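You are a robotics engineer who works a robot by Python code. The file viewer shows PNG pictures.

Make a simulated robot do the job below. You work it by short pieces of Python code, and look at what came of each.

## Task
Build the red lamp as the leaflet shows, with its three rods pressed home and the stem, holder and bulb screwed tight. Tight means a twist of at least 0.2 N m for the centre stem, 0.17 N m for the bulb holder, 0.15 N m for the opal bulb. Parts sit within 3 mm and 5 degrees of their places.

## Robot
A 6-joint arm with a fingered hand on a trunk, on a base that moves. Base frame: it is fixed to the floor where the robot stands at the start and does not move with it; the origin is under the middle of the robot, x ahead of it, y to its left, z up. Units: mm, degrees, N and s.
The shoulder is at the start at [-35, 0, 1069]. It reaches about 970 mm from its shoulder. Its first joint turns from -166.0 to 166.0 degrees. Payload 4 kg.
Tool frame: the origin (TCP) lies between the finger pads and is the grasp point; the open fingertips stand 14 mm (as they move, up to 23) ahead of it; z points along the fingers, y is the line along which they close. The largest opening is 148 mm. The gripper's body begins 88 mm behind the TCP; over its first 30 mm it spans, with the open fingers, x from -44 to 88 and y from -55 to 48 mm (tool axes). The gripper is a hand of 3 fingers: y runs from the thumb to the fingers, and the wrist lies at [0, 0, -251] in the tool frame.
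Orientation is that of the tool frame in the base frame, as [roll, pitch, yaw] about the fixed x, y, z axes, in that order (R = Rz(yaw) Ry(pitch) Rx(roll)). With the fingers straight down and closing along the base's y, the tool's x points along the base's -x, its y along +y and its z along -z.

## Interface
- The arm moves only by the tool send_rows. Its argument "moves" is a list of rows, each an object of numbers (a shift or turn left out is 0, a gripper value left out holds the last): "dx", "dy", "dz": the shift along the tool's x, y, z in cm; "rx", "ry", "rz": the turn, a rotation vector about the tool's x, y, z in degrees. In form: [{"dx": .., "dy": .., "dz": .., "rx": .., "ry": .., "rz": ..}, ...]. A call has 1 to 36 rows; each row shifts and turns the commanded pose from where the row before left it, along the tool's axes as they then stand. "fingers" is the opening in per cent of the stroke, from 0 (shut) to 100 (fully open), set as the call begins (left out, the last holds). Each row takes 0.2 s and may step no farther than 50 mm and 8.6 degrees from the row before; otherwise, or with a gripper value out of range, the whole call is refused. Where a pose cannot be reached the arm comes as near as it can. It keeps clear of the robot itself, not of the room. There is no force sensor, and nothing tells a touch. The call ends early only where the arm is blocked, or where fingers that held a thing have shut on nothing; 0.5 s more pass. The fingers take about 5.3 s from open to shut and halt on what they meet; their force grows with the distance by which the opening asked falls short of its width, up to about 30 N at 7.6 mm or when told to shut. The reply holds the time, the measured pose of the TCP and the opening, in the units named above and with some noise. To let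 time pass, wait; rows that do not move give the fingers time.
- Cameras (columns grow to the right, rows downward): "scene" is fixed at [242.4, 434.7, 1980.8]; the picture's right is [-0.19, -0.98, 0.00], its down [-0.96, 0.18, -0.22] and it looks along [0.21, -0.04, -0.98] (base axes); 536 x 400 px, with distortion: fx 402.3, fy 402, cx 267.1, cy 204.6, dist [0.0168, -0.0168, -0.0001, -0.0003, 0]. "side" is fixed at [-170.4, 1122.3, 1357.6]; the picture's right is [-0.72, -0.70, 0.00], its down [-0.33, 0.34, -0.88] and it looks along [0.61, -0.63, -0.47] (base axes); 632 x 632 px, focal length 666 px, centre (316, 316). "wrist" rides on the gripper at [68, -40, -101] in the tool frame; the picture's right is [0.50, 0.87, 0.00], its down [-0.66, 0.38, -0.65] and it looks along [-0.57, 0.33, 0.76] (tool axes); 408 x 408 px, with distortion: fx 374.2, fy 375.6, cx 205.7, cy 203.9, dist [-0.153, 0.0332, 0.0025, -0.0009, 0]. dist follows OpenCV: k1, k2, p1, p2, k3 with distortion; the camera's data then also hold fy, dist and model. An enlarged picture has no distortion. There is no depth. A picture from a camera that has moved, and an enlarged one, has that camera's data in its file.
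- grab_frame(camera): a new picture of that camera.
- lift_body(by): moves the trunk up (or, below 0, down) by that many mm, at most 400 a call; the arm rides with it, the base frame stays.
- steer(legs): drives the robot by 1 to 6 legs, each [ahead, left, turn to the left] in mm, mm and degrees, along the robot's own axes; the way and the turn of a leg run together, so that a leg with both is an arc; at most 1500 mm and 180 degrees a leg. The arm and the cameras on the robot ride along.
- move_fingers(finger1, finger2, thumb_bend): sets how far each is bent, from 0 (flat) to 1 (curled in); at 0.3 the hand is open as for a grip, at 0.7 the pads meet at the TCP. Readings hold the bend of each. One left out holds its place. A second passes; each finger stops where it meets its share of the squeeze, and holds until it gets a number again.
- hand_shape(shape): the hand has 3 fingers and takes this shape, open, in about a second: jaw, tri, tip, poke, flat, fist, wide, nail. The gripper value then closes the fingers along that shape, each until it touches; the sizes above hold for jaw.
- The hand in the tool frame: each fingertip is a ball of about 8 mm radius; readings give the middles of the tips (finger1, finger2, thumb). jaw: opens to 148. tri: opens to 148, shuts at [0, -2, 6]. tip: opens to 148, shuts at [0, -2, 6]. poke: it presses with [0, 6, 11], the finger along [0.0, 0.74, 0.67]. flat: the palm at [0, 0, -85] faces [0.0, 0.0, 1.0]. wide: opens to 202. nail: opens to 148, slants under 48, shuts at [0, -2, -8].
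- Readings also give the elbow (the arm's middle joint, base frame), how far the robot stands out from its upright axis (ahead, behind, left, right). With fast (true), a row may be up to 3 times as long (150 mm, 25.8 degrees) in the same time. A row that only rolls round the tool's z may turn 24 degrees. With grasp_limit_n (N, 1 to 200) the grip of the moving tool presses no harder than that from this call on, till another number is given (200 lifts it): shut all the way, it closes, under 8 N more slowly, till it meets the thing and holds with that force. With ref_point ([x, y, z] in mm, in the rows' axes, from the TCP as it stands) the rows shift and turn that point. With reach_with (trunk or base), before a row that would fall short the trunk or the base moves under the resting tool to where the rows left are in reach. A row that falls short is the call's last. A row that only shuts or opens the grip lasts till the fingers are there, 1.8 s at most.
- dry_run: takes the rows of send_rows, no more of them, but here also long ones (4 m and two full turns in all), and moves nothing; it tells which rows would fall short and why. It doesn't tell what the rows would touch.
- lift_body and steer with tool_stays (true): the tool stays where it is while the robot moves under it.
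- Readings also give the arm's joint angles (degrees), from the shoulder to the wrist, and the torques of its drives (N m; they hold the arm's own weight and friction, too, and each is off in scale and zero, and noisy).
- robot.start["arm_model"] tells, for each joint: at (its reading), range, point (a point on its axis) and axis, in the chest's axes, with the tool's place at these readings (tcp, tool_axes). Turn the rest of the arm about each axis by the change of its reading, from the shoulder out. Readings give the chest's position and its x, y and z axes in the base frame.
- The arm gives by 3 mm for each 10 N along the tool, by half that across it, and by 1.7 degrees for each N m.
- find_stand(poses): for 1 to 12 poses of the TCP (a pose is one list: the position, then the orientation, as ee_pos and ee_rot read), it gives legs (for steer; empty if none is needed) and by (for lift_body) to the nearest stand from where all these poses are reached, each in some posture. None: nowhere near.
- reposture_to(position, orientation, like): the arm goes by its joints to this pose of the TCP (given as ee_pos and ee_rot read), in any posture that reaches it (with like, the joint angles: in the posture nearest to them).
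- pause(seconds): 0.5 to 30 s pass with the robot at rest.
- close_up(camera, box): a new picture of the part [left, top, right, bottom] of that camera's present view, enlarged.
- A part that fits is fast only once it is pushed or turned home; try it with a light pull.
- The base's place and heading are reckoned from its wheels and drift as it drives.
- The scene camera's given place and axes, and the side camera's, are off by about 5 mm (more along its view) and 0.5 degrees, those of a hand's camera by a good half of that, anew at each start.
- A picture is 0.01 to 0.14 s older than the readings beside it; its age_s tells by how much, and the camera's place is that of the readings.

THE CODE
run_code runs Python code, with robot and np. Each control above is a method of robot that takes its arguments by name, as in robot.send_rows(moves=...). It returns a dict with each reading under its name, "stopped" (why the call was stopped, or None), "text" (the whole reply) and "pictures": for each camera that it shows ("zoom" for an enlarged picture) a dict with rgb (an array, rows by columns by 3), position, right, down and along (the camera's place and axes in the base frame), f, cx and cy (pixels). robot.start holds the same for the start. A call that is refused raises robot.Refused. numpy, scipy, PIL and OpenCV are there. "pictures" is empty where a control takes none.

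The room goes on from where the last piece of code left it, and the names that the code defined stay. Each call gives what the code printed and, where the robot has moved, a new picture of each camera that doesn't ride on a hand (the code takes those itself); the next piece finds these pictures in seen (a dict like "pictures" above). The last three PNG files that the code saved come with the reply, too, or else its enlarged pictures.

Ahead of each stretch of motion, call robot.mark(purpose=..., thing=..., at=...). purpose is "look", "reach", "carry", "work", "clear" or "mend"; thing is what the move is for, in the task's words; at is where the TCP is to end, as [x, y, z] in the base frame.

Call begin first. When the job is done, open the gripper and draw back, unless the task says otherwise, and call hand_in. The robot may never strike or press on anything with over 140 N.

Request:
begin()

```text
The code runs in /workdir/runs/start0.
time: 0.0
ee_pos: [387.8, -88.1, 1080.6]
ee_rot: [-180.0, 0.0, -180.0]
opening: 148.2
shape: jaw
bend: [0.3, 0.3, 0.3]
fingertips: [[71.5, 40.3, 6.1], [-71.4, 40.9, 6.4], [0.2, -81.9, 5.6]]
joint angles: [13.4, 0.0, 0.0, 103.4, 2.5, 67.1, -104.2]
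joint torques: [0.48, -12.78, -0.18, -6.54, -0.13, 0.16, -0.09]
elbow: [68.5, -8.2, 1430.8]
trunk travel left (down, up): [-221.0, 96.0]
robot x, y, heading: [0.9, -1.0, -0.1]
stands out: [471.0, 304.0, 350.0, 260.0]
chest position: [-64.8, -0.5, 1073.3]
chest axes: [[0.9854, 0.0, -0.1705], [0.0, 1.0, 0.0], [0.1705, 0.0, 0.9854]]
at 0 s; pictures: scene, side
```

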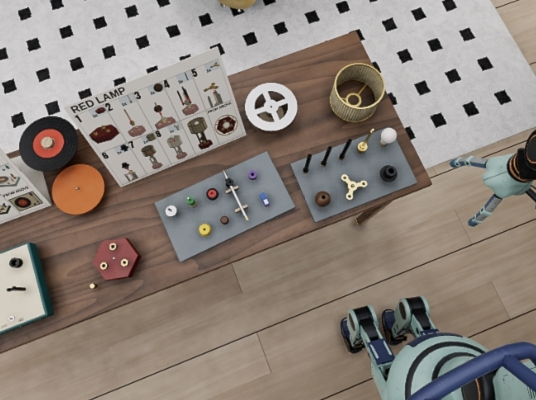

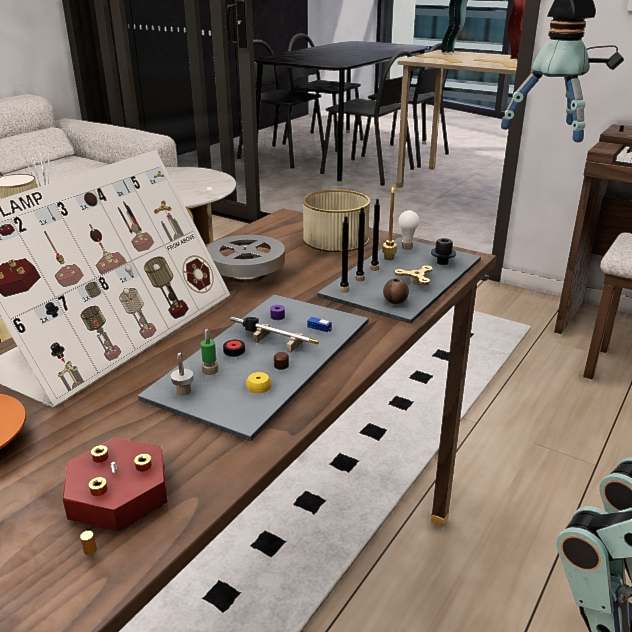

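```python
from PIL import Image
import json
print({k:v for k,v in robot.start.items() if k not in('pictures','text')})
def zoom(cam,box,name):
    r=robot.close_up(camera=cam,box=box)
    p=r['pictures']['zoom']
    Image.fromarray(p['rgb']).save(name)
    print(name,p['rgb'].shape,{k:v for k,v in p.items() if k!='rgb'})
    return p
z1=zoom('scene',[60,40,250,190],'a.png')
z2=zoom('side',[0,140,240,410],'b.png')
```

```text
{'stopped': None, 'time': 0.0, 'ee_pos': [387.8, -88.1, 1080.6], 'ee_rot': [-180.0, 0.0, -180.0], 'opening': 148.2, 'shape': 'jaw', 'bend': [0.3, 0.3, 0.3], 'fingertips': [[71.5, 40.3, 6.1], [-71.4, 40.9, 6.4], [0.2, -81.9, 5.6]], 'joint angles': [13.4, 0.0, 0.0, 103.4, 2.5, 67.1, -104.2], 'joint torques': [0.48, -12.78, -0.18, -6.54, -0.13, 0.16, -0.09], 'elbow': [68.5, -8.2, 1430.8], 'trunk travel left (down, up)': [-221.0, 96.0], 'robot x, y, heading': [0.9, -1.0, -0.1], 'stands out': [471.0, 304.0, 350.0, 260.0], 'chest position': [-64.8, -0.5, 1073.3], 'chest axes': [[0.9854, 0.0, -0.1705], [0.0, 1.0, 0.0], [0.1705, 0.0, 0.9854]], 'arm_model': {'at': [13.39, -0.01, 0.0, 103.39, 2.46, 67.08, -104.16], 'range': [[-164.0, 164.0], [-84.0, 118.0], [0.0, 0.0], [2.0, 147.0], [-164.0, 164.0], [-115.0, 115.0], [-172.0, 172.0]], 'point': [[30.0, 0.0, -167.5], [30.0, 0.0, 0.0], [30.0, 0.0, 112.3], [66.9, -8.8, 374.4], [180.2, -35.7, 385.8], [402.6, -88.7, 331.4], [414.5, -88.7, 262.4]], 'axis': [[0.0, 0.0, -1.0], [0.2315, 0.9728, 0.0], [0.0, 0.0, 0.0], [0.2315, 0.9728, 0.0], [0.9464, -0.2252, -0.2315], [0.241, 0.9696, 0.0418], [0.1706, 0.0, -0.9853]], 'slides': [False, False, False, False, False, False, False], 'tcp': [445.3, -88.7, 84.4], 'tool_axes': [[-0.9853, 0.0, -0.1706], [0.0, 1.0, 0.0001], [0.1706, 0.0, -0.9853]]}}
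a.png (396, 536, 3) {'position': array([ 242.4,  434.7, 1980.8]), 'right': array([-0.1872, -0.9823,  0.    ]), 'down': array([-0.9586,  0.1826, -0.2185]), 'along': array([ 0.2146, -0.0409, -0.9758]), 'f': 1063.1, 'cx': 563.0, 'cy': 434.0, 'age_s': 0.096}
b.png (632, 632, 3) {'position': array([-170.4, 1122.3, 1357.6]), 'right': array([-0.7188, -0.6953,  0.    ]), 'down': array([-0.3277,  0.3387, -0.882 ]), 'along': array([ 0.6132, -0.6339, -0.4713]), 'f': 1560.0, 'cx': 739.7, 'cy': 412.0, 'age_s': 0.109}
at 0 s; pictures: a.png, b.png
```

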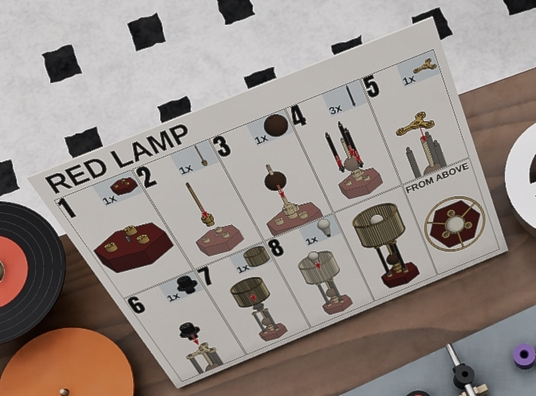

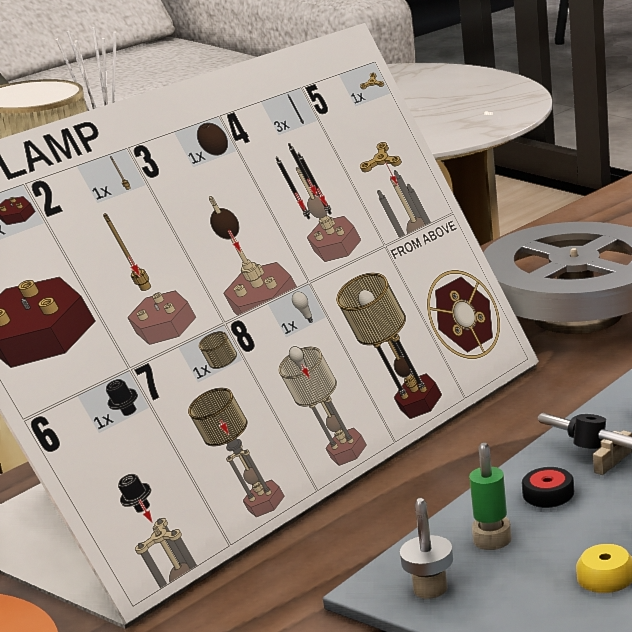

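```python
z1=zoom('side',[10,185,120,295],'a.png')
z2=zoom('side',[85,160,195,270],'b.png')
z3=zoom('side',[5,270,125,390],'c.png')
```

```text
a.png (632, 632, 3) {'position': array([-170.4, 1122.3, 1357.6]), 'right': array([-0.7188, -0.6953,  0.    ]), 'down': array([-0.3277,  0.3387, -0.882 ]), 'along': array([ 0.6132, -0.6339, -0.4713]), 'f': 3829.2, 'cx': 1758.1, 'cy': 752.7, 'age_s': 0.109}
b.png (632, 632, 3) {'position': array([-170.4, 1122.3, 1357.6]), 'right': array([-0.7188, -0.6953,  0.    ]), 'down': array([-0.3277,  0.3387, -0.882 ]), 'along': array([ 0.6132, -0.6339, -0.4713]), 'f': 3829.2, 'cx': 1327.2, 'cy': 896.3, 'age_s': 0.109}
c.png (632, 632, 3) {'position': array([-170.4, 1122.3, 1357.6]), 'right': array([-0.7188, -0.6953,  0.    ]), 'down': array([-0.3277,  0.3387, -0.882 ]), 'along': array([ 0.6132, -0.6339, -0.4713]), 'f': 3510.1, 'cx': 1637.9, 'cy': 242.3, 'age_s': 0.109}
at 0 s; pictures: a.png, b.png, c.png
```

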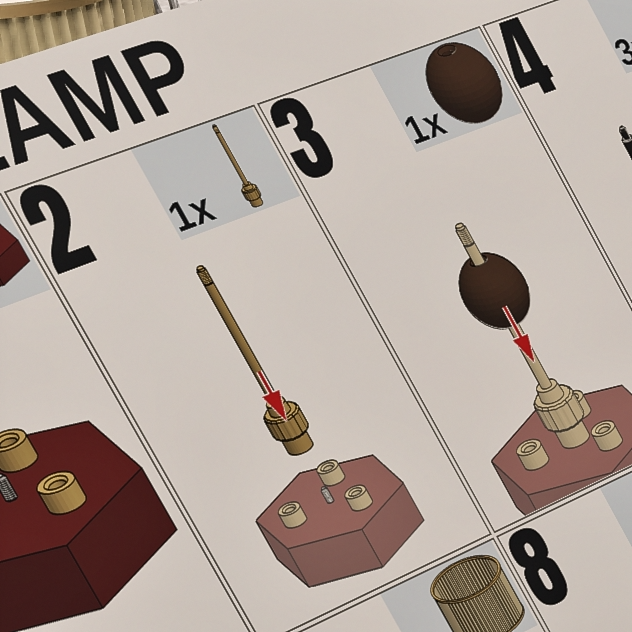

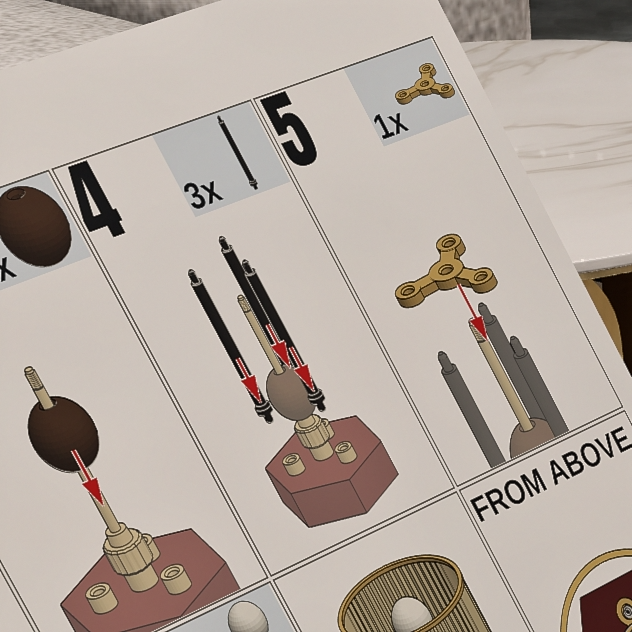

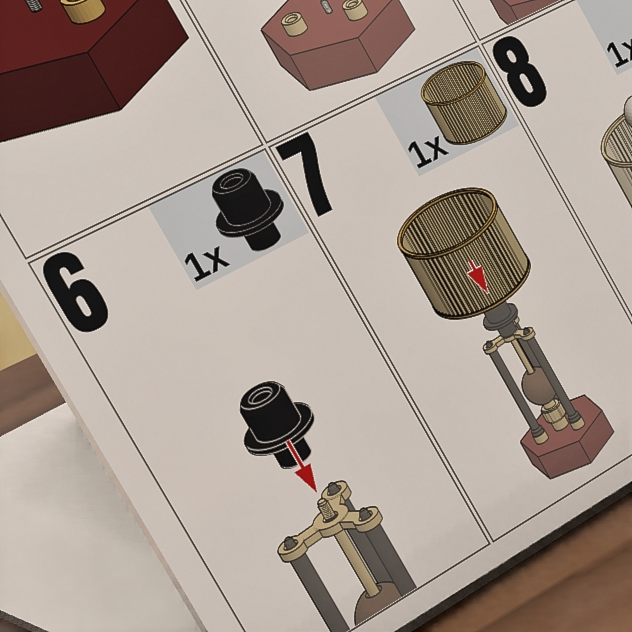

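```python
z1=zoom('side',[110,225,225,340],'a.png')
z2=zoom('side',[300,170,470,340],'b.png')
z3=zoom('side',[50,420,190,560],'c.png')
```

```text
a.png (632, 632, 3) {'position': array([-170.4, 1122.3, 1357.6]), 'right': array([-0.7188, -0.6953,  0.    ]), 'down': array([-0.3277,  0.3387, -0.882 ]), 'along': array([ 0.6132, -0.6339, -0.4713]), 'f': 3662.7, 'cx': 1132.1, 'cy': 500.1, 'age_s': 0.109}
b.png (632, 632, 3) {'position': array([-170.4, 1122.3, 1357.6]), 'right': array([-0.7188, -0.6953,  0.    ]), 'down': array([-0.3277,  0.3387, -0.882 ]), 'along': array([ 0.6132, -0.6339, -0.4713]), 'f': 2477.7, 'cx': 59.5, 'cy': 542.8, 'age_s': 0.109}
c.png (632, 632, 3) {'position': array([-170.4, 1122.3, 1357.6]), 'right': array([-0.7188, -0.6953,  0.    ]), 'down': array([-0.3277,  0.3387, -0.882 ]), 'along': array([ 0.6132, -0.6339, -0.4713]), 'f': 3008.6, 'cx': 1200.8, 'cy': -469.5, 'age_s': 0.109}
at 0 s; pictures: a.png, b.png, c.png
```

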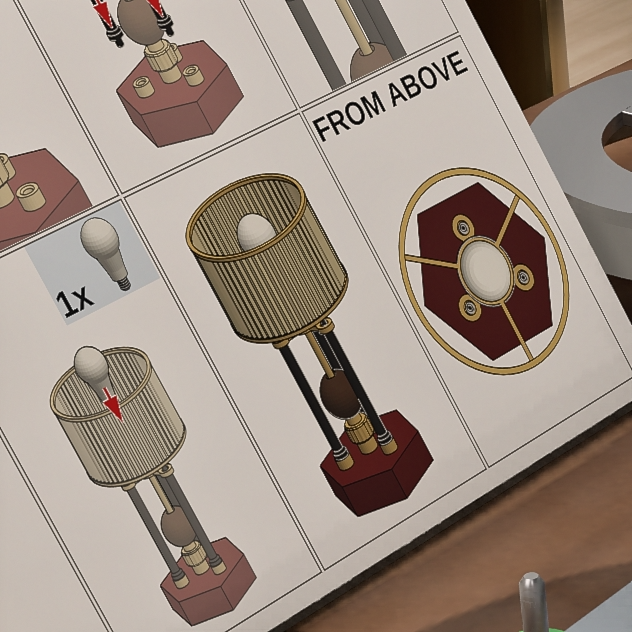

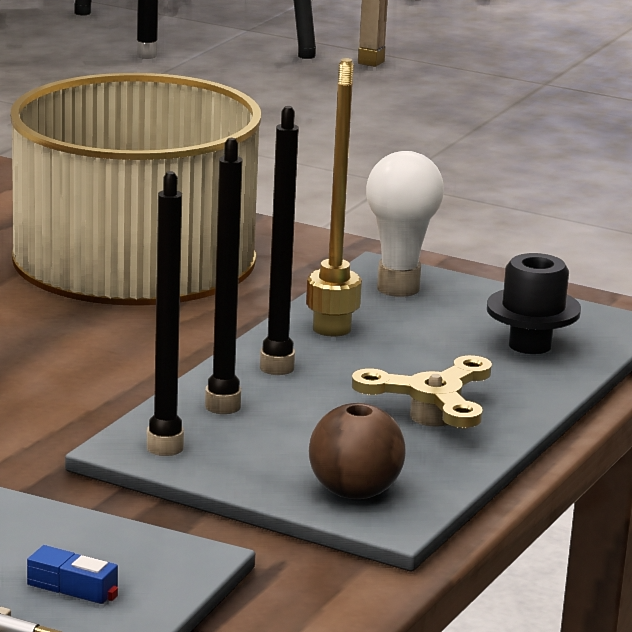

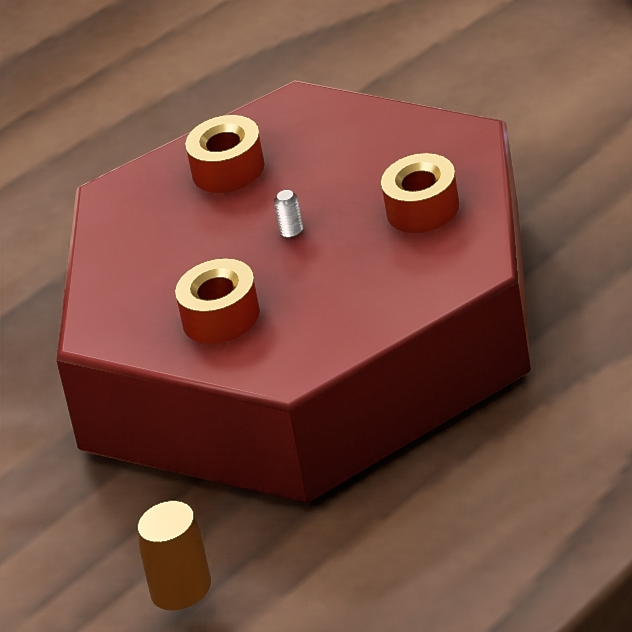

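```python
s_tray=z2; s_base=z3
t_tray=zoom('scene',[285,115,425,225],'a.png')
t_base=zoom('scene',[72,227,162,297],'b.png')
t_shade=zoom('scene',[312,58,402,128],'c.png')
```

```text
a.png (396, 536, 3) {'position': array([ 242.4,  434.7, 1980.8]), 'right': array([-0.1872, -0.9823,  0.    ]), 'down': array([-0.9586,  0.1826, -0.2185]), 'along': array([ 0.2146, -0.0409, -0.9758]), 'f': 1446.2, 'cx': -47.6, 'cy': 322.1, 'age_s': 0.096}
b.png (396, 536, 3) {'position': array([ 242.4,  434.7, 1980.8]), 'right': array([-0.1872, -0.9823,  0.    ]), 'down': array([-0.9586,  0.1826, -0.2185]), 'along': array([ 0.2146, -0.0409, -0.9758]), 'f': 2277.6, 'cx': 1115.0, 'cy': -126.8, 'age_s': 0.096}
c.png (396, 536, 3) {'position': array([ 242.4,  434.7, 1980.8]), 'right': array([-0.1872, -0.9823,  0.    ]), 'down': array([-0.9586,  0.1826, -0.2185]), 'along': array([ 0.2146, -0.0409, -0.9758]), 'f': 2277.6, 'cx': -240.3, 'cy': 828.9, 'age_s': 0.096}
at 0 s; pictures: a.png, b.png, c.png
```

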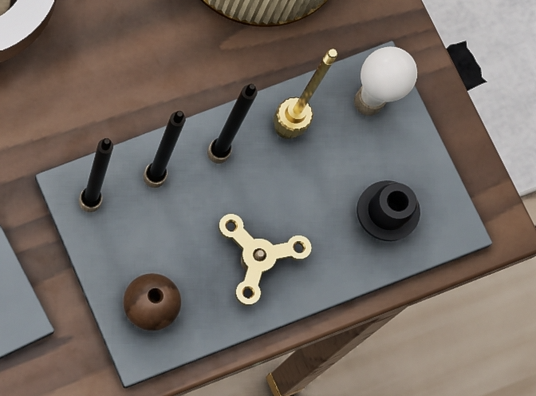

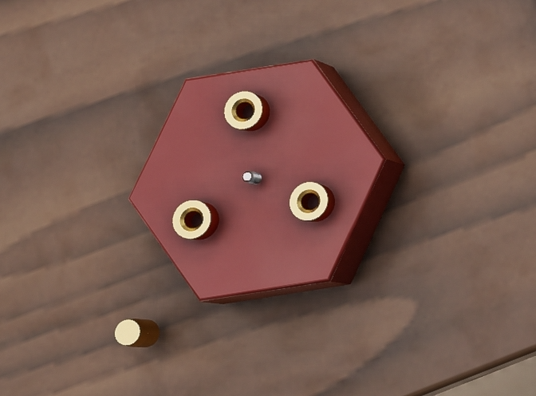

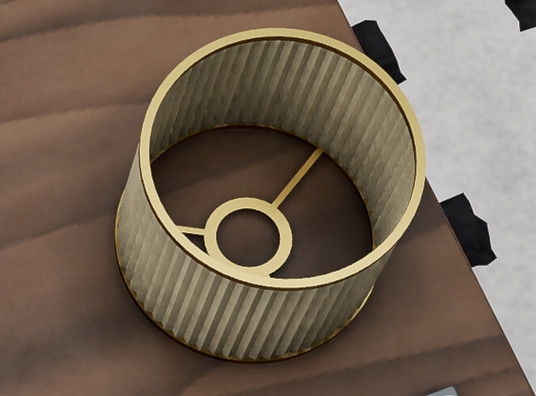

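```python
import cv2
from scipy.spatial.transform import Rotation as Rot
np.set_printoptions(precision=2,suppress=True,linewidth=160)
def ray(p,u,v):
    f=p['f']; fy=p.get('fy',f)
    if 'dist' in p and p['dist'] is not None:
        K=np.array([[f,0,p['cx']],[0,fy,p['cy']],[0,0,1.]])
        x,y=cv2.undistortPoints(np.array([[[u,v]]],float),K,np.array(p['dist'],float))[0,0]
    else:
        x,y=(u-p['cx'])/f,(v-p['cy'])/fy
    d=x*np.array(p['right'])+y*np.array(p['down'])+np.array(p['along'])
    return np.array(p['position'],float),d/np.linalg.norm(d)
def tri(*obs):
    A=np.zeros((3,3));b=np.zeros(3);rs=[]
    for p,u,v in obs:
        o,d=ray(p,u,v);M=np.eye(3)-np.outer(d,d);A+=M;b+=M@o;rs.append((o,M))
    X=np.linalg.solve(A,b)
    return X,[round(float(np.linalg.norm(M@(X-o))),2) for o,M in rs]
def atz(p,u,v,z):
    o,d=ray(p,u,v);return o+d*(z-o[2])/d[2]
def proj(p,X):
    X=np.atleast_2d(X)-np.array(p['position'])
    C=np.stack([X@np.array(p['right']),X@np.array(p['down']),X@np.array(p['along'])],1)
    K=np.array([[p['f'],0,p['cx']],[0,p.get('fy',p['f']),p['cy']],[0,0,1.]])
    d=np.array(p['dist'],float) if p.get('dist') is not None else np.zeros(5)
    return cv2.projectPoints(C,np.zeros(3),np.zeros(3),K,d)[0].reshape(-1,2)
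obs={
'stud':((t_base,247,177),(s_base,286,195)),
'sockA':((t_base,243.5,110),(s_base,222.5,138)),
'sockB':((t_base,309,201),(s_base,418,177)),
'sockC':((t_base,192,219),(s_base,214.5,284)),
'pin':((t_base,127,332),(s_base,166,521)),
'hex1':((t_base,313,60),(s_base,296,82)),
'hex2':((t_base,386,161),(s_base,503,121)),
'hex3':((t_base,330,280),(s_base,516,279)),
'hex4':((t_base,201,300),(s_base,291,406)),
'hex5':((t_base,130,199),(s_base,59,356)),
'hex6':((t_base,187,79),(s_base,79,187)),
'hex3b':((t_base,349,284),(s_base,530,372)),
'rod1':((t_tray,107,141),(s_tray,170,174)),
'rod2':((t_tray,180,114),(s_tray,231,140)),
'rod3':((t_tray,252,86),(s_tray,288,108)),
'stem':((t_tray,332,53),(s_tray,346,61)),
'ball':((t_tray,156,295),(s_tray,359,410)),
'holder':((t_tray,397,200),(s_tray,537,262)),
'sp_c':((t_tray,260,254),(s_tray,436,378)),
'sp_1':((t_tray,231,226),(s_tray,371,376)),
'sp_2':((t_tray,300,247),(s_tray,473,362)),
'sp_3':((t_tray,248,292),(s_tray,462,409)),
'bulb':((t_tray,388.5,74),(s_tray,405,188)),
'tray1':((t_tray,36,175),(s_tray,66,458)),
'tray2':((t_tray,124,386),(s_tray,414,557)),
'shade':((t_shade,283,158),(s_tray,136,115)),
}
for k,o in obs.items(): print(k,*tri(*o))
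w=robot.grab_frame(camera='wrist');w0=w['pictures']['wrist'];print({k:v for k,v in w0.items() if k!='rgb'})
Image.fromarray(w0['rgb']).save('a.png')
```

```text
stud [425.29 846.36 832.16] [3.26, 3.26]
sockA [459.56 845.18 830.71] [3.36, 3.36]
sockB [407.87 817.55 830.91] [3.39, 3.39]
sockC [409.77 876.15 830.84] [3.3, 3.3]
pin [361.68 919.21 816.1 ] [3.02, 3.02]
hex1 [480.93 811.74 818.68] [3.49, 3.49]
hex2 [422.86 781.15 819.6 ] [4.17, 4.17]
hex3 [368.33 815.42 819.1 ] [3.42, 3.42]
hex4 [370.34 880.09 819.1 ] [3.2, 3.2]
hex5 [427.53 910.95 818.63] [3.52, 3.52]
hex6 [483.1  876.34 818.87] [3.48, 3.48]
hex3b [367.58 815.9  787.95] [3.11, 3.11]
rod1 [589.57 252.89 944.95] [4.29, 4.29]
rod2 [600.4  194.11 945.3 ] [4.5, 4.5]
rod3 [611.86 135.18 945.69] [4.26, 4.26]
stem [623.45  72.02 954.6 ] [4.44, 4.44]
ball [488.22 223.05 840.81] [4.67, 4.67]
holder [528.04  13.19 847.89] [4.73, 4.73]
sp_c [510.89 126.46 819.61] [4.74, 4.74]
sp_1 [539.72 144.21 817.38] [4.94, 4.94]
sp_2 [511.31  91.94 817.65] [5.12, 5.12]
sp_3 [481.75 143.08 816.7 ] [4.84, 4.84]
bulb [631.67  -2.52 860.59] [4.89, 4.89]
tray1 [621.26 292.68 793.43] [4.54, 4.54]
tray2 [426.2  257.16 795.43] [3.96, 3.96]
shade [795.39  50.29 879.11] [5.05, 5.05]
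{'position': array([ 320.1, -127.7, 1183.5]), 'right': array([-0.5 ,  0.87, -0.  ]), 'down': array([0.66, 0.38, 0.65]), 'along': array([ 0.57,  0.33, -0.76]), 'f': 374.2, 'cx': 205.7, 'cy': 203.9, 'fy': 375.6, 'dist': array([-0.15,  0.03,  0.  , -0.  ,  0.  ]), 'model': 'radial', 'age_s': 0.102}
at 0 s; pictures: a.png
```

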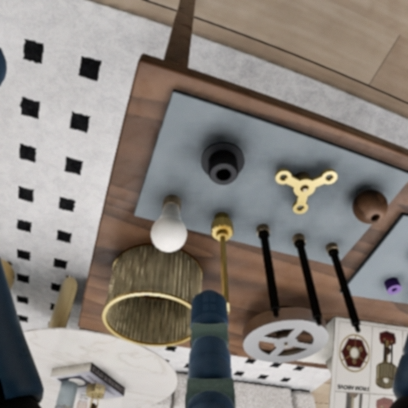

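```python
np.set_printoptions(precision=4,suppress=True,linewidth=160)
print({k:v for k,v in w0.items() if k!='rgb'}); print(w['text'])
np.set_printoptions(precision=2,suppress=True,linewidth=160)
s_hand=zoom('side',[482,0,632,150],'a.png')
t_hand=zoom('scene',[416,140,536,230],'b.png')
t_rob=zoom('scene',[316,235,536,400],'c.png')
```

```text
{'position': array([ 320.1, -127.7, 1183.5]), 'right': array([-0.5003,  0.8658, -0.0014]), 'down': array([0.6551, 0.3796, 0.6533]), 'along': array([ 0.5663,  0.3258, -0.7571]), 'f': 374.2, 'cx': 205.7, 'cy': 203.9, 'fy': 375.6, 'dist': array([-0.153 ,  0.0332,  0.0025, -0.0009,  0.    ]), 'model': 'radial', 'age_s': 0.102}
taken
a.png (632, 632, 3) {'position': array([-170.4, 1122.3, 1357.6]), 'right': array([-0.72, -0.7 ,  0.  ]), 'down': array([-0.33,  0.34, -0.88]), 'along': array([ 0.61, -0.63, -0.47]), 'f': 2808.1, 'cx': -699.4, 'cy': 1331.4, 'age_s': 0.109}
b.png (396, 536, 3) {'position': array([ 242.4,  434.7, 1980.8]), 'right': array([-0.19, -0.98,  0.  ]), 'down': array([-0.96,  0.18, -0.22]), 'along': array([ 0.21, -0.04, -0.98]), 'f': 1770.8, 'cx': -649.0, 'cy': 283.9, 'age_s': 0.096}
c.png (396, 536, 3) {'position': array([ 242.4,  434.7, 1980.8]), 'right': array([-0.19, -0.98,  0.  ]), 'down': array([-0.96,  0.18, -0.22]), 'along': array([ 0.21, -0.04, -0.98]), 'f': 966.3, 'cx': -112.8, 'cy': -72.8, 'age_s': 0.096}
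at 0 s; pictures: a.png, b.png, c.png
```

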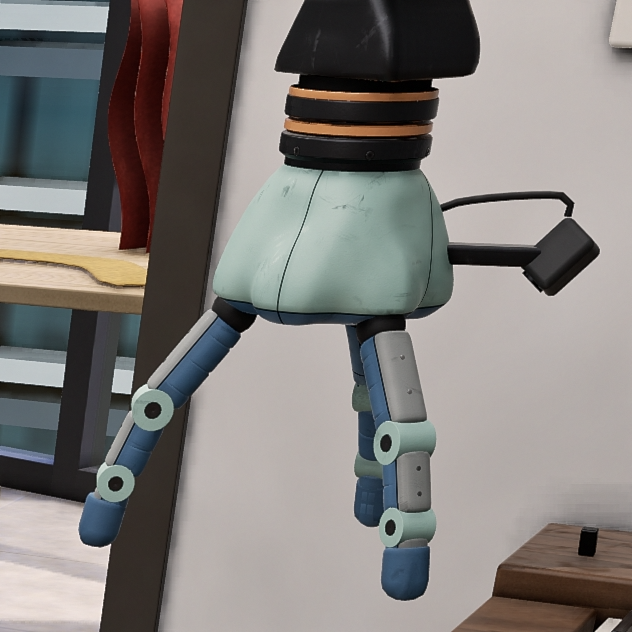

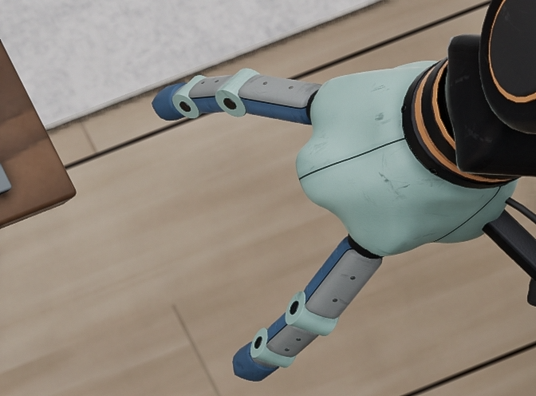

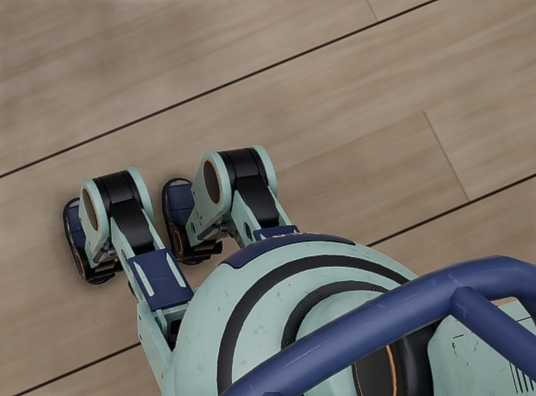

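```python
s_stem=zoom('side',[355,175,460,280],'a.png')
s_rods=zoom('side',[320,200,425,305],'b.png')
w_tray=zoom('wrist',[130,110,400,380],'c.png')
```

```text
a.png (632, 632, 3) {'position': array([-170.4, 1122.3, 1357.6]), 'right': array([-0.72, -0.7 ,  0.  ]), 'down': array([-0.33,  0.34, -0.88]), 'along': array([ 0.61, -0.63, -0.47]), 'f': 4011.5, 'cx': -234.7, 'cy': 848.7, 'age_s': 0.109}
b.png (632, 632, 3) {'position': array([-170.4, 1122.3, 1357.6]), 'right': array([-0.72, -0.7 ,  0.  ]), 'down': array([-0.33,  0.34, -0.88]), 'along': array([ 0.61, -0.63, -0.47]), 'f': 4011.5, 'cx': -24.1, 'cy': 698.2, 'age_s': 0.109}
c.png (408, 408, 3) {'position': array([ 320.1, -127.7, 1183.5]), 'right': array([-0.5 ,  0.87, -0.  ]), 'down': array([0.66, 0.38, 0.65]), 'along': array([ 0.57,  0.33, -0.76]), 'f': 528.6, 'cx': 110.8, 'cy': 140.5, 'age_s': 0.102}
at 0 s; pictures: a.png, b.png, c.png
```

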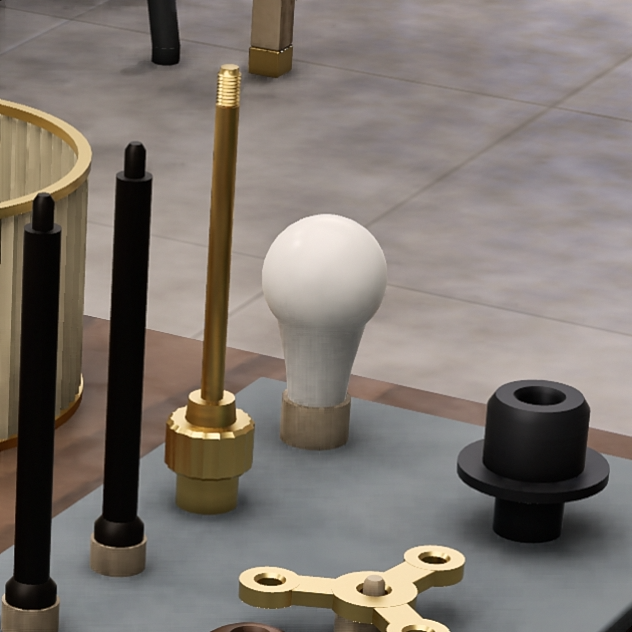

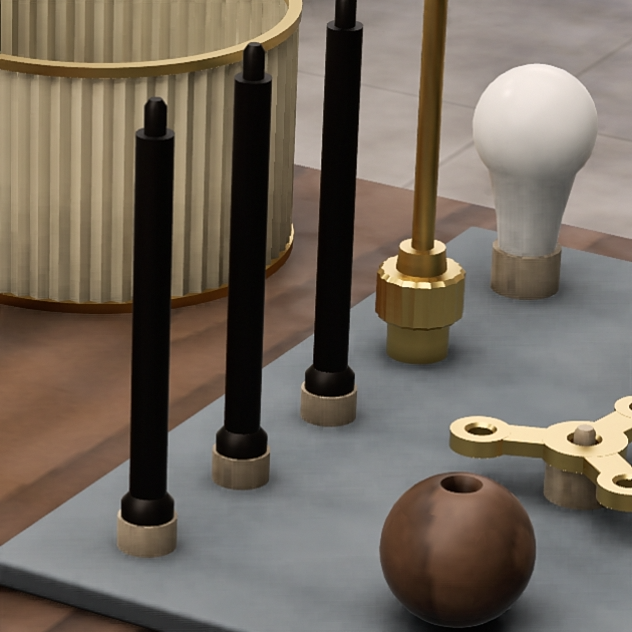

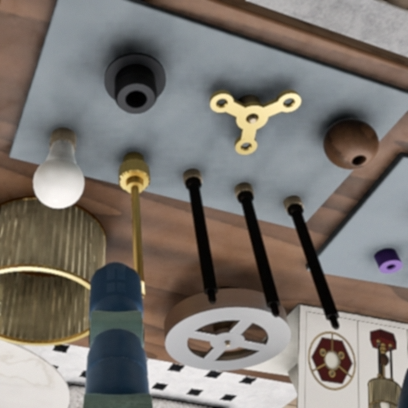

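```python
def zoom(cam,box,name=None,up=1):
    r=robot.close_up(camera=cam,box=[float(b) for b in box])
    p=r['pictures']['zoom']
    if name:
        im=Image.fromarray(p['rgb'])
        if up!=1: im=im.resize((im.width*up,im.height*up),Image.BICUBIC)
        im.save(name)
    return p
w_a=zoom('wrist',[140,135,260,255],'a.png',2)
w_b=zoom('wrist',[270,125,400,255],'b.png',2)
w_c=zoom('wrist',[210,200,380,370],'c.png',2)
print(robot.close_up(camera='wrist',box=[0,0,100,100]).keys())
```

```text
dict_keys(['stopped', 'text', '3.42 times; it has an f, cx and cy of its own', 'pictures'])
at 0 s; pictures: a.png, b.png, c.png
```

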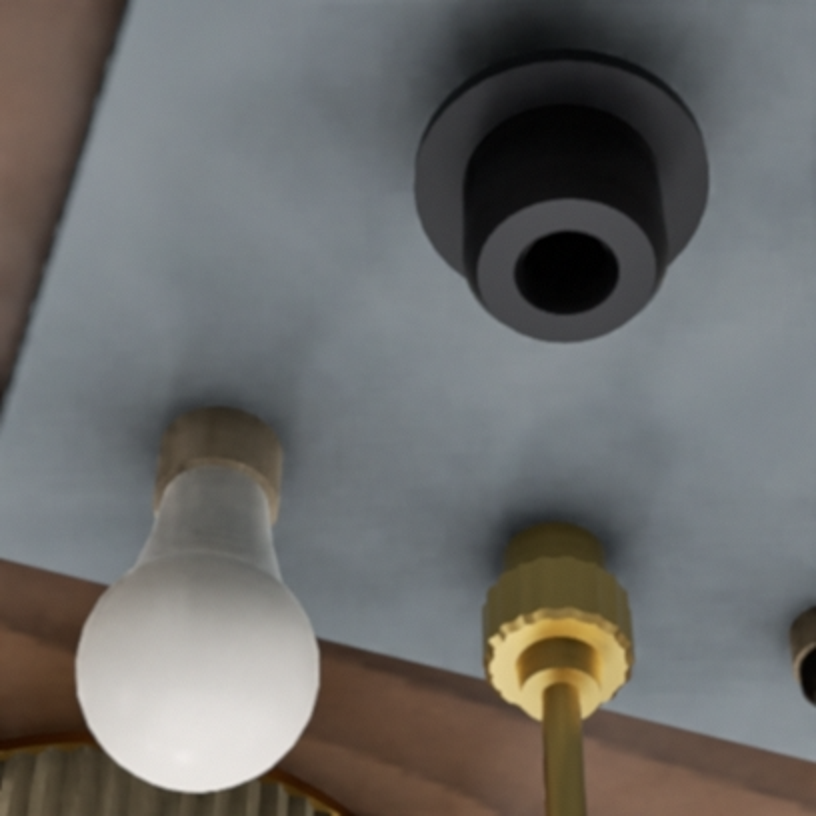

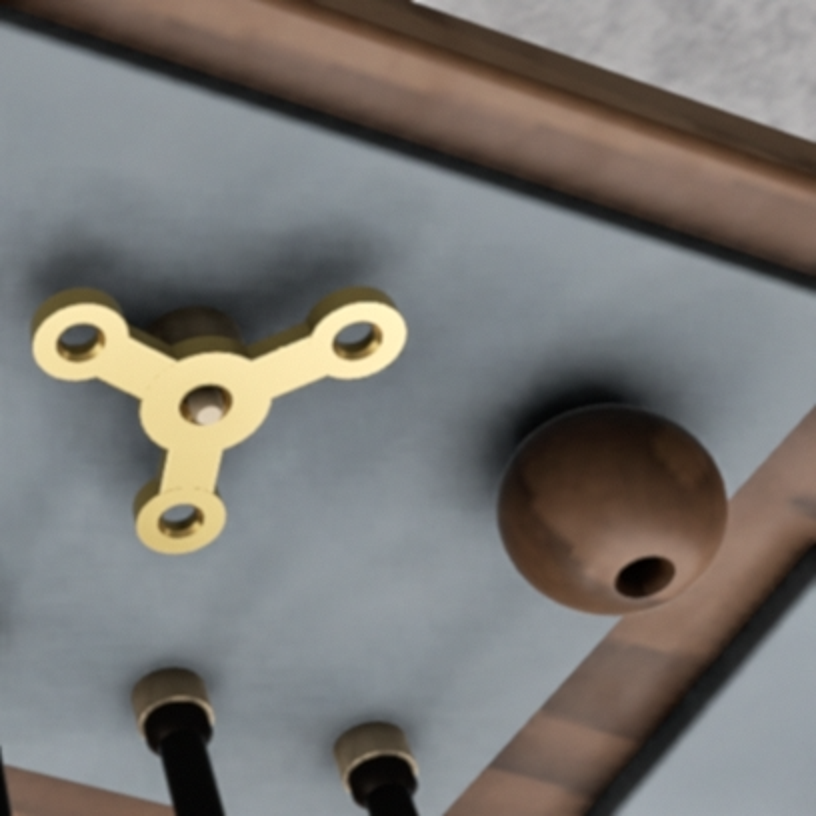

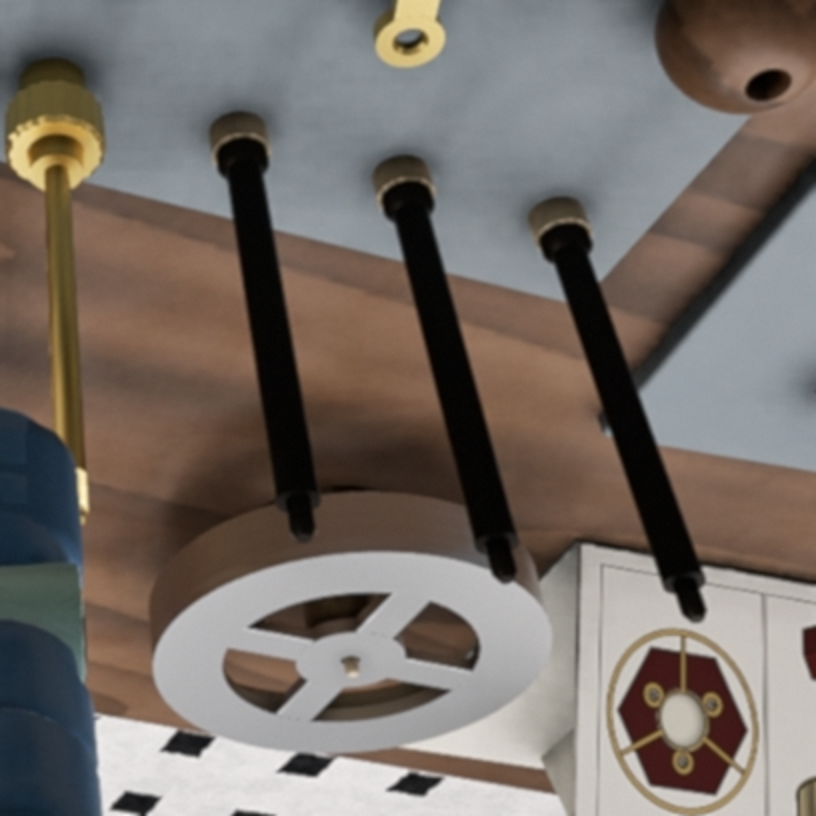

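```python
from scipy.optimize import least_squares
def camname(p):
    if np.linalg.norm(np.array(p['position'])-[242.4,434.7,1980.8])<1: return 'scene'
    if np.linalg.norm(np.array(p['position'])-[-170.4,1122.3,1357.6])<1: return 'side'
    return 'wrist'
CAL={'scene':np.zeros(6),'side':np.zeros(6),'wrist':np.zeros(6)}
def cor(p,cal=None,extra=None):
    c=(cal or CAL)[camname(p)]
    Rm=np.stack([p['right'],p['down'],p['along']],1)
    U,_,Vt=np.linalg.svd(Rm);Rm=U@Vt
    pos=np.array(p['position'])+Rm@c[:3]
    R2=Rm@Rot.from_rotvec(np.radians(c[3:])).as_matrix()
    q=dict(p);q.update(position=pos,right=R2[:,0],down=R2[:,1],along=R2[:,2]);return q
def ctri(*o): return tri(*[(cor(p),u,v) for p,u,v in o])
h=lambda p,u,v:(p,u/2,v/2)
O={k:list(v) for k,v in obs.items()}
O['holder'].append(h(w_a,567,271)); O['bulb'].append(h(w_a,198,671))
O['sp_2'].append(h(w_b,81,341));O['sp_3'].append(h(w_b,358,340));O['sp_1'].append(h(w_b,181,521));O['sp_c'].append(h(w_b,208,413))
O['ball'].append(h(w_b,645,577))
O['rod1'].append(h(w_c,695,616));O['rod2'].append(h(w_c,505,577));O['rod3'].append(h(w_c,303,537))
del O['shade'],O['hex2']
keys=list(O)
X0=np.array([tri(*O[k])[0] for k in keys])
same=[['sockA','sockB','sockC'],['hex1','hex3','hex4','hex5','hex6'],['rod1','rod2','rod3'],['sp_1','sp_2','sp_3'],['tray1','tray2']]
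def res(x):
    cal={'scene':x[:6],'side':x[6:12],'wrist':x[12:18]};X=dict(zip(keys,x[18:].reshape(-1,3)))
    r=[x[:6]/[3,3,5,.3,.3,.3],x[6:12]/[3,3,5,.3,.3,.3],x[12:18]/[2,2,3,.2,.2,.2]]
    for k in keys:
        for p,u,v in O[k]:
            r.append((proj(cor(p,cal),X[k])[0]-[u,v])/1.0)
    for s in same:
        z=np.array([X[k][2] for k in s]);r.append((z-z.mean())/.2)
    return np.concatenate(r)
S=least_squares(res,np.r_[np.zeros(18),X0.ravel()],loss='soft_l1')
CAL={'scene':S.x[:6],'side':S.x[6:12],'wrist':S.x[12:18]};print(CAL,S.cost)
P0=dict(zip(keys,S.x[18:].reshape(-1,3)))
for k in keys: print(k,P0[k],ctri(*O[k])[1])
def prof(p,axis_xy,pts):
    q=cor(p)
    for name,(u0,u1,v) in pts.items():
        o,d=ray(q,(u0+u1)/2,v)
        t=((np.array(axis_xy[:2])-o[:2])@d[:2])/(d[:2]@d[:2]);X=o+t*d
        dd=[]
        for u in (u0,u1):
            o,d=ray(q,u,v);n=np.cross(d,[0,0,1]);n/=np.linalg.norm(n);dd.append(n@(X-o))
        print('  ',name,'z',round(X[2],1),'dia',round(abs(dd[0]-dd[1]),1),'off',X[:2]-axis_xy[:2])
print('stem');prof(s_stem,P0['stem'],{'top':(220,238,68),'thr end':(216,239,104),'shaft bot':(202,224,400),'collar top':(189,236,399),'knurl top':(167,255,421),'knurl bot':(165,253,459),'foot':(176,238,500)})
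print('bulb');prof(s_stem,P0['bulb'],{'c':(262,387,276),'neck':(280,364,324),'cup top':(282,351,403),'cup bot':(280,348,436)})
print('holder');prof(s_stem,P0['holder'],{'top':(497,584,396),'hole':(516,565,396),'sh':(488,590,406),'cyl bot':(483,585,461),'fl top':(457,610,461),'fl bot':(457,609,470),'foot':(493,563,527)})
print('rod3');prof(s_stem,P0['rod3'],{'top':(129,141,144),'pin':(124,145,158),'shoulder':(116,152,177),'bot':(103,138,519),'collar':(94,144,532),'cup top':(91,147,539),'cupbot':(91,145,565)})
print('ball');prof(s_rods,P0['ball'],{'c':(380,536,550),'hole':(440,482,484)})
print('shade',ctri(*obs['shade']));prof(s_tray,ctri(*obs['shade'])[0],{'top':(11,262,115),'bot':(11,257,256)})
for uv in [(430,183),(355,31),(0,352),(200,272)]:
    print(uv,atz(cor(robot.start['pictures']['scene']),*uv,787))
```

```text
{'scene': array([ 0.09,  0.42,  2.15,  0.11, -0.27,  0.05]), 'side': array([-0.2 ,  0.64, -0.58, -0.16,  0.13,  0.23]), 'wrist': array([-0.27,  0.42, -0.87,  0.  ,  0.06, -0.05])} 7.274917737208738
stud [426.3  848.77 831.43] [0.08, 0.08]
sockA [460.56 847.55 830.09] [0.04, 0.04]
sockB [408.82 820.07 830.09] [0.03, 0.03]
sockC [410.96 878.62 830.11] [0.03, 0.03]
pin [362.85 921.81 815.48] [0.12, 0.12]
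hex1 [481.73 814.18 818.16] [0.01, 0.01]
hex3 [369.31 818.11 818.19] [0.1, 0.1]
hex4 [371.56 882.66 818.23] [0.02, 0.02]
hex5 [428.86 913.56 818.2 ] [0.27, 0.27]
hex6 [484.39 878.71 818.23] [0.08, 0.08]
hex3b [368.49 818.57 786.89] [0.25, 0.25]
rod1 [589.28 254.49 941.83] [0.14, 0.11, 0.13]
rod2 [600.12 195.69 941.85] [0.01, 0.01, 0.01]
rod3 [611.38 136.87 941.91] [0.34, 0.4, 0.13]
stem [622.98  73.31 950.46] [0.27, 0.27]
ball [488.02 225.55 837.29] [0.3, 0.28, 0.12]
holder [527.38  14.88 842.79] [0.25, 0.2, 0.42]
sp_c [511.13 128.52 815.53] [0.35, 0.21, 0.51]
sp_1 [540.27 145.79 812.92] [0.56, 0.22, 0.4]
sp_2 [511.22  94.28 812.97] [0.45, 0.43, 0.08]
sp_3 [481.58 145.34 812.86] [0.3, 0.25, 0.07]
bulb [631.46  -1.24 855.73] [0.13, 0.1, 0.1]
tray1 [620.94 295.26 791.04] [0.03, 0.03]
tray2 [426.37 259.05 791.1 ] [0.37, 0.37]
stem
   top z 950.7 dia 6.0 off [-0.09 -0.07]
   thr end z 938.2 dia 7.7 off [-0.21 -0.16]
   shaft bot z 831.6 dia 7.6 off [-0.6  -0.45]
   collar top z 832.0 dia 16.3 off [-0.45 -0.34]
   knurl top z 823.7 dia 30.6 off [-0.36 -0.27]
   knurl bot z 809.4 dia 30.7 off [-0.37 -0.28]
   foot z 793.7 dia 21.8 off [-0.43 -0.33]
bulb
   c z 855.2 dia 44.4 off [0.02 0.02]
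   neck z 836.9 dia 30.0 off [-0.19 -0.13]
   cup top z 806.3 dia 24.9 off [-0.13 -0.09]
   cup bot z 793.3 dia 24.7 off [-0.04 -0.03]
holder
   top z 842.5 dia 29.2 off [-0.44 -0.28]
   hole z 842.5 dia 16.4 off [-0.44 -0.28]
   sh z 838.8 dia 34.2 off [-0.29 -0.18]
   cyl bot z 818.4 dia 34.5 off [-0.35 -0.22]
   fl top z 818.4 dia 51.7 off [-0.21 -0.13]
   fl bot z 815.1 dia 51.4 off [-0.31 -0.2 ]
   foot z 793.6 dia 23.9 off [-0.44 -0.28]
rod3
   top z 942.2 dia 3.9 off [-0.2  -0.15]
   pin z 937.5 dia 6.8 off [-0.22 -0.17]
   shoulder z 931.0 dia 11.7 off [-0.3  -0.24]
   bot z 810.0 dia 11.8 off [-0.6  -0.47]
   collar z 805.2 dia 16.9 off [-0.35 -0.27]
   cup top z 802.6 dia 19.0 off [-0.43 -0.34]
   cupbot z 792.9 dia 18.4 off [-0.46 -0.36]
ball
   c z 814.7 dia 47.4 off [-0.17 -0.12]
   hole z 837.0 dia 12.6 off [0.07 0.05]
shade (array([795.11,  51.64, 875.22]), [0.06, 0.06])
   top z 875.2 dia 151.5 off [-0.27 -0.24]
   bot z 784.1 dia 152.7 off [0.06 0.05]
(430, 183) [ 480.87 -112.72  787.  ]
(355, 31) [1038.76  -11.01  787.  ]
(0, 352) [ 232.4  1203.72  787.  ]
(200, 272) [346.16 620.43 787.  ]
at 0 s; pictures: none, as the robot has not moved
```

```python
sc0=cor(robot.start['pictures']['scene']);sd0=cor(robot.start['pictures']['side'])
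for z in (700,800,900): print('trunk front',z,atz(cor(t_rob),300,233,z),'left',atz(cor(t_rob),175,380,z))
print('knee',tri((cor(t_rob),90,210),(sd0,580,551)))
for z in (1300,1450,1600): print('bar',z,atz(cor(t_rob),490,275,z),atz(cor(t_rob),260,390,z))
AM=robot.start['arm_model']
A_at=np.array(AM['at']);A_pt=np.array(AM['point']);A_ax=np.array(AM['axis']);A_rg=np.array(AM['range'])
JI=[0,1,3,4,5,6]
def fk(q,chp,chR):
    Rr=np.eye(3);t=np.zeros(3);pts={}
    for i in JI:
        a=A_ax[i]/np.linalg.norm(A_ax[i]);pts[i]=chp+chR@(Rr@A_pt[i]+t)
        Ri=Rot.from_rotvec(a*np.radians(q[i]-A_at[i])).as_matrix()
        t=t+Rr@(A_pt[i]-Ri@A_pt[i]);Rr=Rr@Ri
    return chp+chR@(Rr@np.array(AM['tcp'])+t),chR@Rr@np.array(AM['tool_axes']).T,pts
def ik(p,R,q0,chp,chR):
    def f(x):
        q=np.zeros(7);q[JI]=x;pp,RR,_=fk(q,chp,chR)
        return np.r_[pp-p,300*Rot.from_matrix(RR@R.T).as_rotvec()]
    s=least_squares(f,np.array(q0,float)[JI]);q=np.zeros(7);q[JI]=s.x
    return q,np.linalg.norm(s.fun)
def Rz(a): return Rot.from_euler('z',a,degrees=True).as_matrix()
RD=np.diag([-1.,1,-1])
def down(yaw): return Rz(yaw)@RD
ch0=np.array(robot.start['chest position']);chR0=np.array(robot.start['chest axes']).T
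print(fk(A_at,ch0,chR0)[:2])
for (u,v,hd) in [(-200,480,10.7),(-220,480,10.7),(-250,500,10.7)]:
    b=np.array([481,-113,0])+u*np.array([.983,.185,0])+v*np.array([-.185,.983,0])
    chp=b+Rz(hd)@ch0;chR=Rz(hd)@chR0;print('stand',b)
    for n,p in dict(stem=(623,73,900),stemup=(623,73,1050),base=(426,849,900),basehi=(426,849,1170),shade=(795,52,860),shadeup=(795,52,960),bulb=(631,-1,860),ball=(488,225,820)).items():
        q,e=ik(np.array(p,float),down(0),A_at,chp,chR);print('  ',n,q,round(e,1),fk(q,chp,chR)[2][3])
print(robot.find_stand(poses=[[426,849,900,180,0,180],[426,849,1170,180,0,180],[795,52,860,180,0,180],[795,52,960,180,0,180],[631,-1,860,180,0,180]]))
```

```text
trunk front 700 [ 40.17 -51.7  700.  ] left [-97.57 146.58 700.  ]
trunk front 800 [ 55.99 -13.67 800.  ] left [-70.97 169.1  800.  ]
trunk front 900 [ 71.81  24.37 900.  ] left [-44.38 191.63 900.  ]
knee (array([ 87.55, 145.64, 384.04]), [1.87, 1.87])
bar 1300 [  85.86   60.25 1300.  ] [  45.92  229.15 1300.  ]
bar 1450 [ 120.47  143.   1450.  ] [  89.36  274.56 1450.  ]
bar 1600 [ 155.08  225.74 1600.  ] [ 132.8   319.98 1600.  ]
(array([ 388.39,  -89.2 , 1080.54]), array([[-1.,  0.,  0.],
       [ 0.,  1.,  0.],
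       [-0.,  0., -1.]]))
stand [195.6  321.84   0.  ]
   stem [  39.74   26.48    0.     98.53    8.47   47.73 -124.35] 0.0 [ 387.83  226.93 1355.38]
   stemup [  41.66   16.42    0.     88.05    7.01   68.31 -123.15] 0.0 [ 339.91  252.34 1393.36]
   base [-54.43  38.23   0.    79.64  -9.55  56.75 -20.  ] 0.0 [ 314.2   560.26 1308.86]
   basehi [-58.27  31.81   0.    45.94  -8.4   96.98 -22.43] 0.0 [ 291.69  538.26 1341.37]
   shade [  33.95   54.95    0.     48.62    5.88   68.37 -115.03] 0.0 [ 489.64  190.31 1202.97]
   shadeup [  34.77   50.38    0.     41.14    5.66   80.43 -114.62] 0.0 [ 477.91  193.22 1230.82]
   bulb [  45.55   36.38    0.     88.84    9.39   48.25 -130.71] 0.0 [ 412.58  178.78 1312.85]
   ball [  26.42   17.09    0.    136.39   14.05   18.23 -118.76] 0.0 [ 358.14  285.76 1387.48]
stand [175.94 318.14   0.  ]
   stem [  38.35   28.31    0.     94.84    8.01   49.4  -122.48] 0.0 [ 378.12  222.6  1347.04]
   stemup [  40.17   18.69    0.     84.23    6.73   69.68 -121.4 ] 0.0 [ 332.86  244.89 1385.34]
   base [-52.89  39.86   0.    76.1   -9.18  58.42 -21.98] 0.0 [ 302.84  560.02 1299.71]
   basehi [-56.58  35.13   0.    39.61  -8.3   99.72 -24.52] 0.0 [ 282.29  547.13 1325.22]
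   shade [  33.03   59.62    0.     38.86    5.57   73.34 -113.55] 0.0 [ 480.06  185.25 1173.53]
   shadeup [  33.82   57.04    0.     27.63    5.45   87.16 -113.  ] 0.0 [ 474.13  184.31 1190.03]
   bulb [  44.14   38.07    0.     85.09    8.9    50.1  -128.76] 0.0 [ 401.8   175.48 1303.61]
   ball [  25.     18.36    0.    133.11   12.15   20.03 -115.42] 0.0 [ 346.18  283.55 1382.73]
stand [142.75 332.25   0.  ]
   stem [  38.08   33.      0.     85.89    7.51   53.59 -121.45] 0.0 [ 364.06  225.55 1325.55]
   stemup [  39.77   24.46    0.     74.74    6.54   73.33 -120.54] 0.0 [ 326.3   243.   1363.66]
   base [-49.48  40.04   0.    74.87  -8.7   58.98 -25.73] 0.0 [ 283.86  567.25 1296.64]
   basehi [-53.    36.01   0.    37.13  -7.97 100.81 -28.21] 0.0 [ 264.21  558.58 1318.85]
   shade [  33.09   72.63    0.     12.07    5.36   85.53 -112.28] 12.5 [ 457.31  186.35 1089.93]
   shadeup [  33.85   64.91    0.     12.07    5.5    92.12 -112.3 ] 22.2 [ 451.4   188.71 1140.39]
   bulb [  43.55   43.      0.     75.02    8.23   55.12 -127.16] 0.0 [ 384.64  178.93 1277.5 ]
   ball [  25.84   21.28    0.    126.49   10.64   23.74 -114.57] 0.0 [ 327.5   290.67 1372.07]
{'stopped': None, 'text': 'legs: [[300.0, 300.0, 0.0]]\nby: 0.0', 'legs': [[300.0, 300.0, 0.0]], 'by': 0.0, 'pictures': {}}
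at 0 s; pictures: scene, side
```

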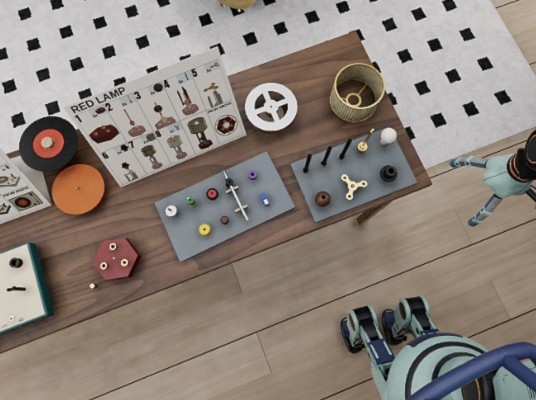

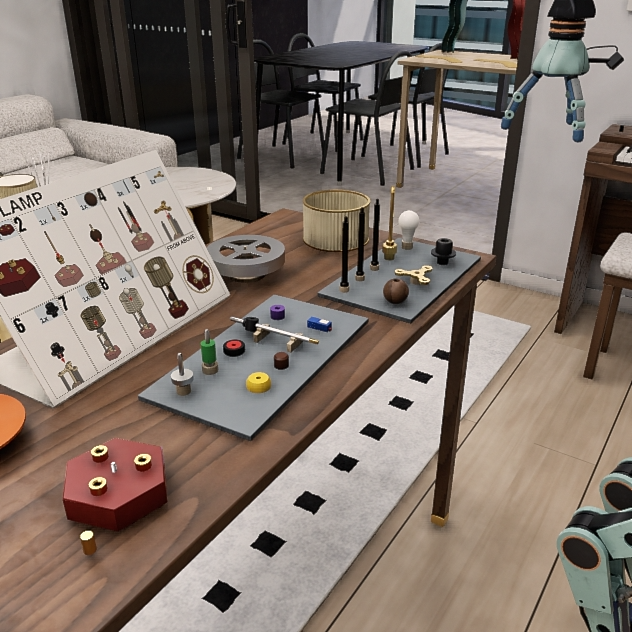

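```python
def E2R(e): return Rot.from_euler('xyz',e,degrees=True).as_matrix()
def R2E(R): return Rot.from_matrix(R).as_euler('xyz',degrees=True)
def rows_from(p0,R0,poses):
    rows=[]
    for p,R in poses:
        d=R0.T@(np.array(p,float)-p0)/10;r=np.degrees(Rot.from_matrix(R0.T@R).as_rotvec())
        rows.append({k:round(float(v),5) for k,v in zip(('dx','dy','dz','rx','ry','rz'),np.r_[d,r])})
        p0,R0=np.array(p,float),R
    return rows
p_s=np.array(robot.start['ee_pos']);R_s=E2R(robot.start['ee_rot'])
u,v,hd=-200,490,10.7
b=np.array([481,-113,0])+u*np.array([.983,.185,0])+v*np.array([-.185,.983,0]);print(b)
def loc(p,R): return (Rz(-hd)@(np.array(p,float)-b),Rz(-hd)@R)
for n,ps in dict(base=[((600,450,1080),down(0)),((426,849,1080),down(0)),((426,849,1180),down(0)),((426,849,850),down(0))],
                 shade=[((795,52,960),down(0)),((795,52,850),down(0))],
                 ball=[((488,225,1000),down(0)),((488,225,820),down(0))]).items():
    print(n,robot.dry_run(moves=rows_from(p_s,R_s,[loc(*x) for x in ps]))['text'])
```

```text
[193.75 331.67   0.  ]
base every row is in reach
fingertips at the last pose, as now bent (base frame): [[263.0, 518.0, 844.0], [402.0, 492.0, 844.0], [310.0, 384.0, 844.0]]
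shade every row is in reach
fingertips at the last pose, as now bent (base frame): [[477.0, -333.0, 844.0], [617.0, -360.0, 844.0], [524.0, -468.0, 844.0]]
ball every row is in reach
fingertips at the last pose, as now bent (base frame): [[208.0, -106.0, 814.0], [347.0, -133.0, 814.0], [255.0, -241.0, 814.0]]
at 0 s; pictures: scene, side
```

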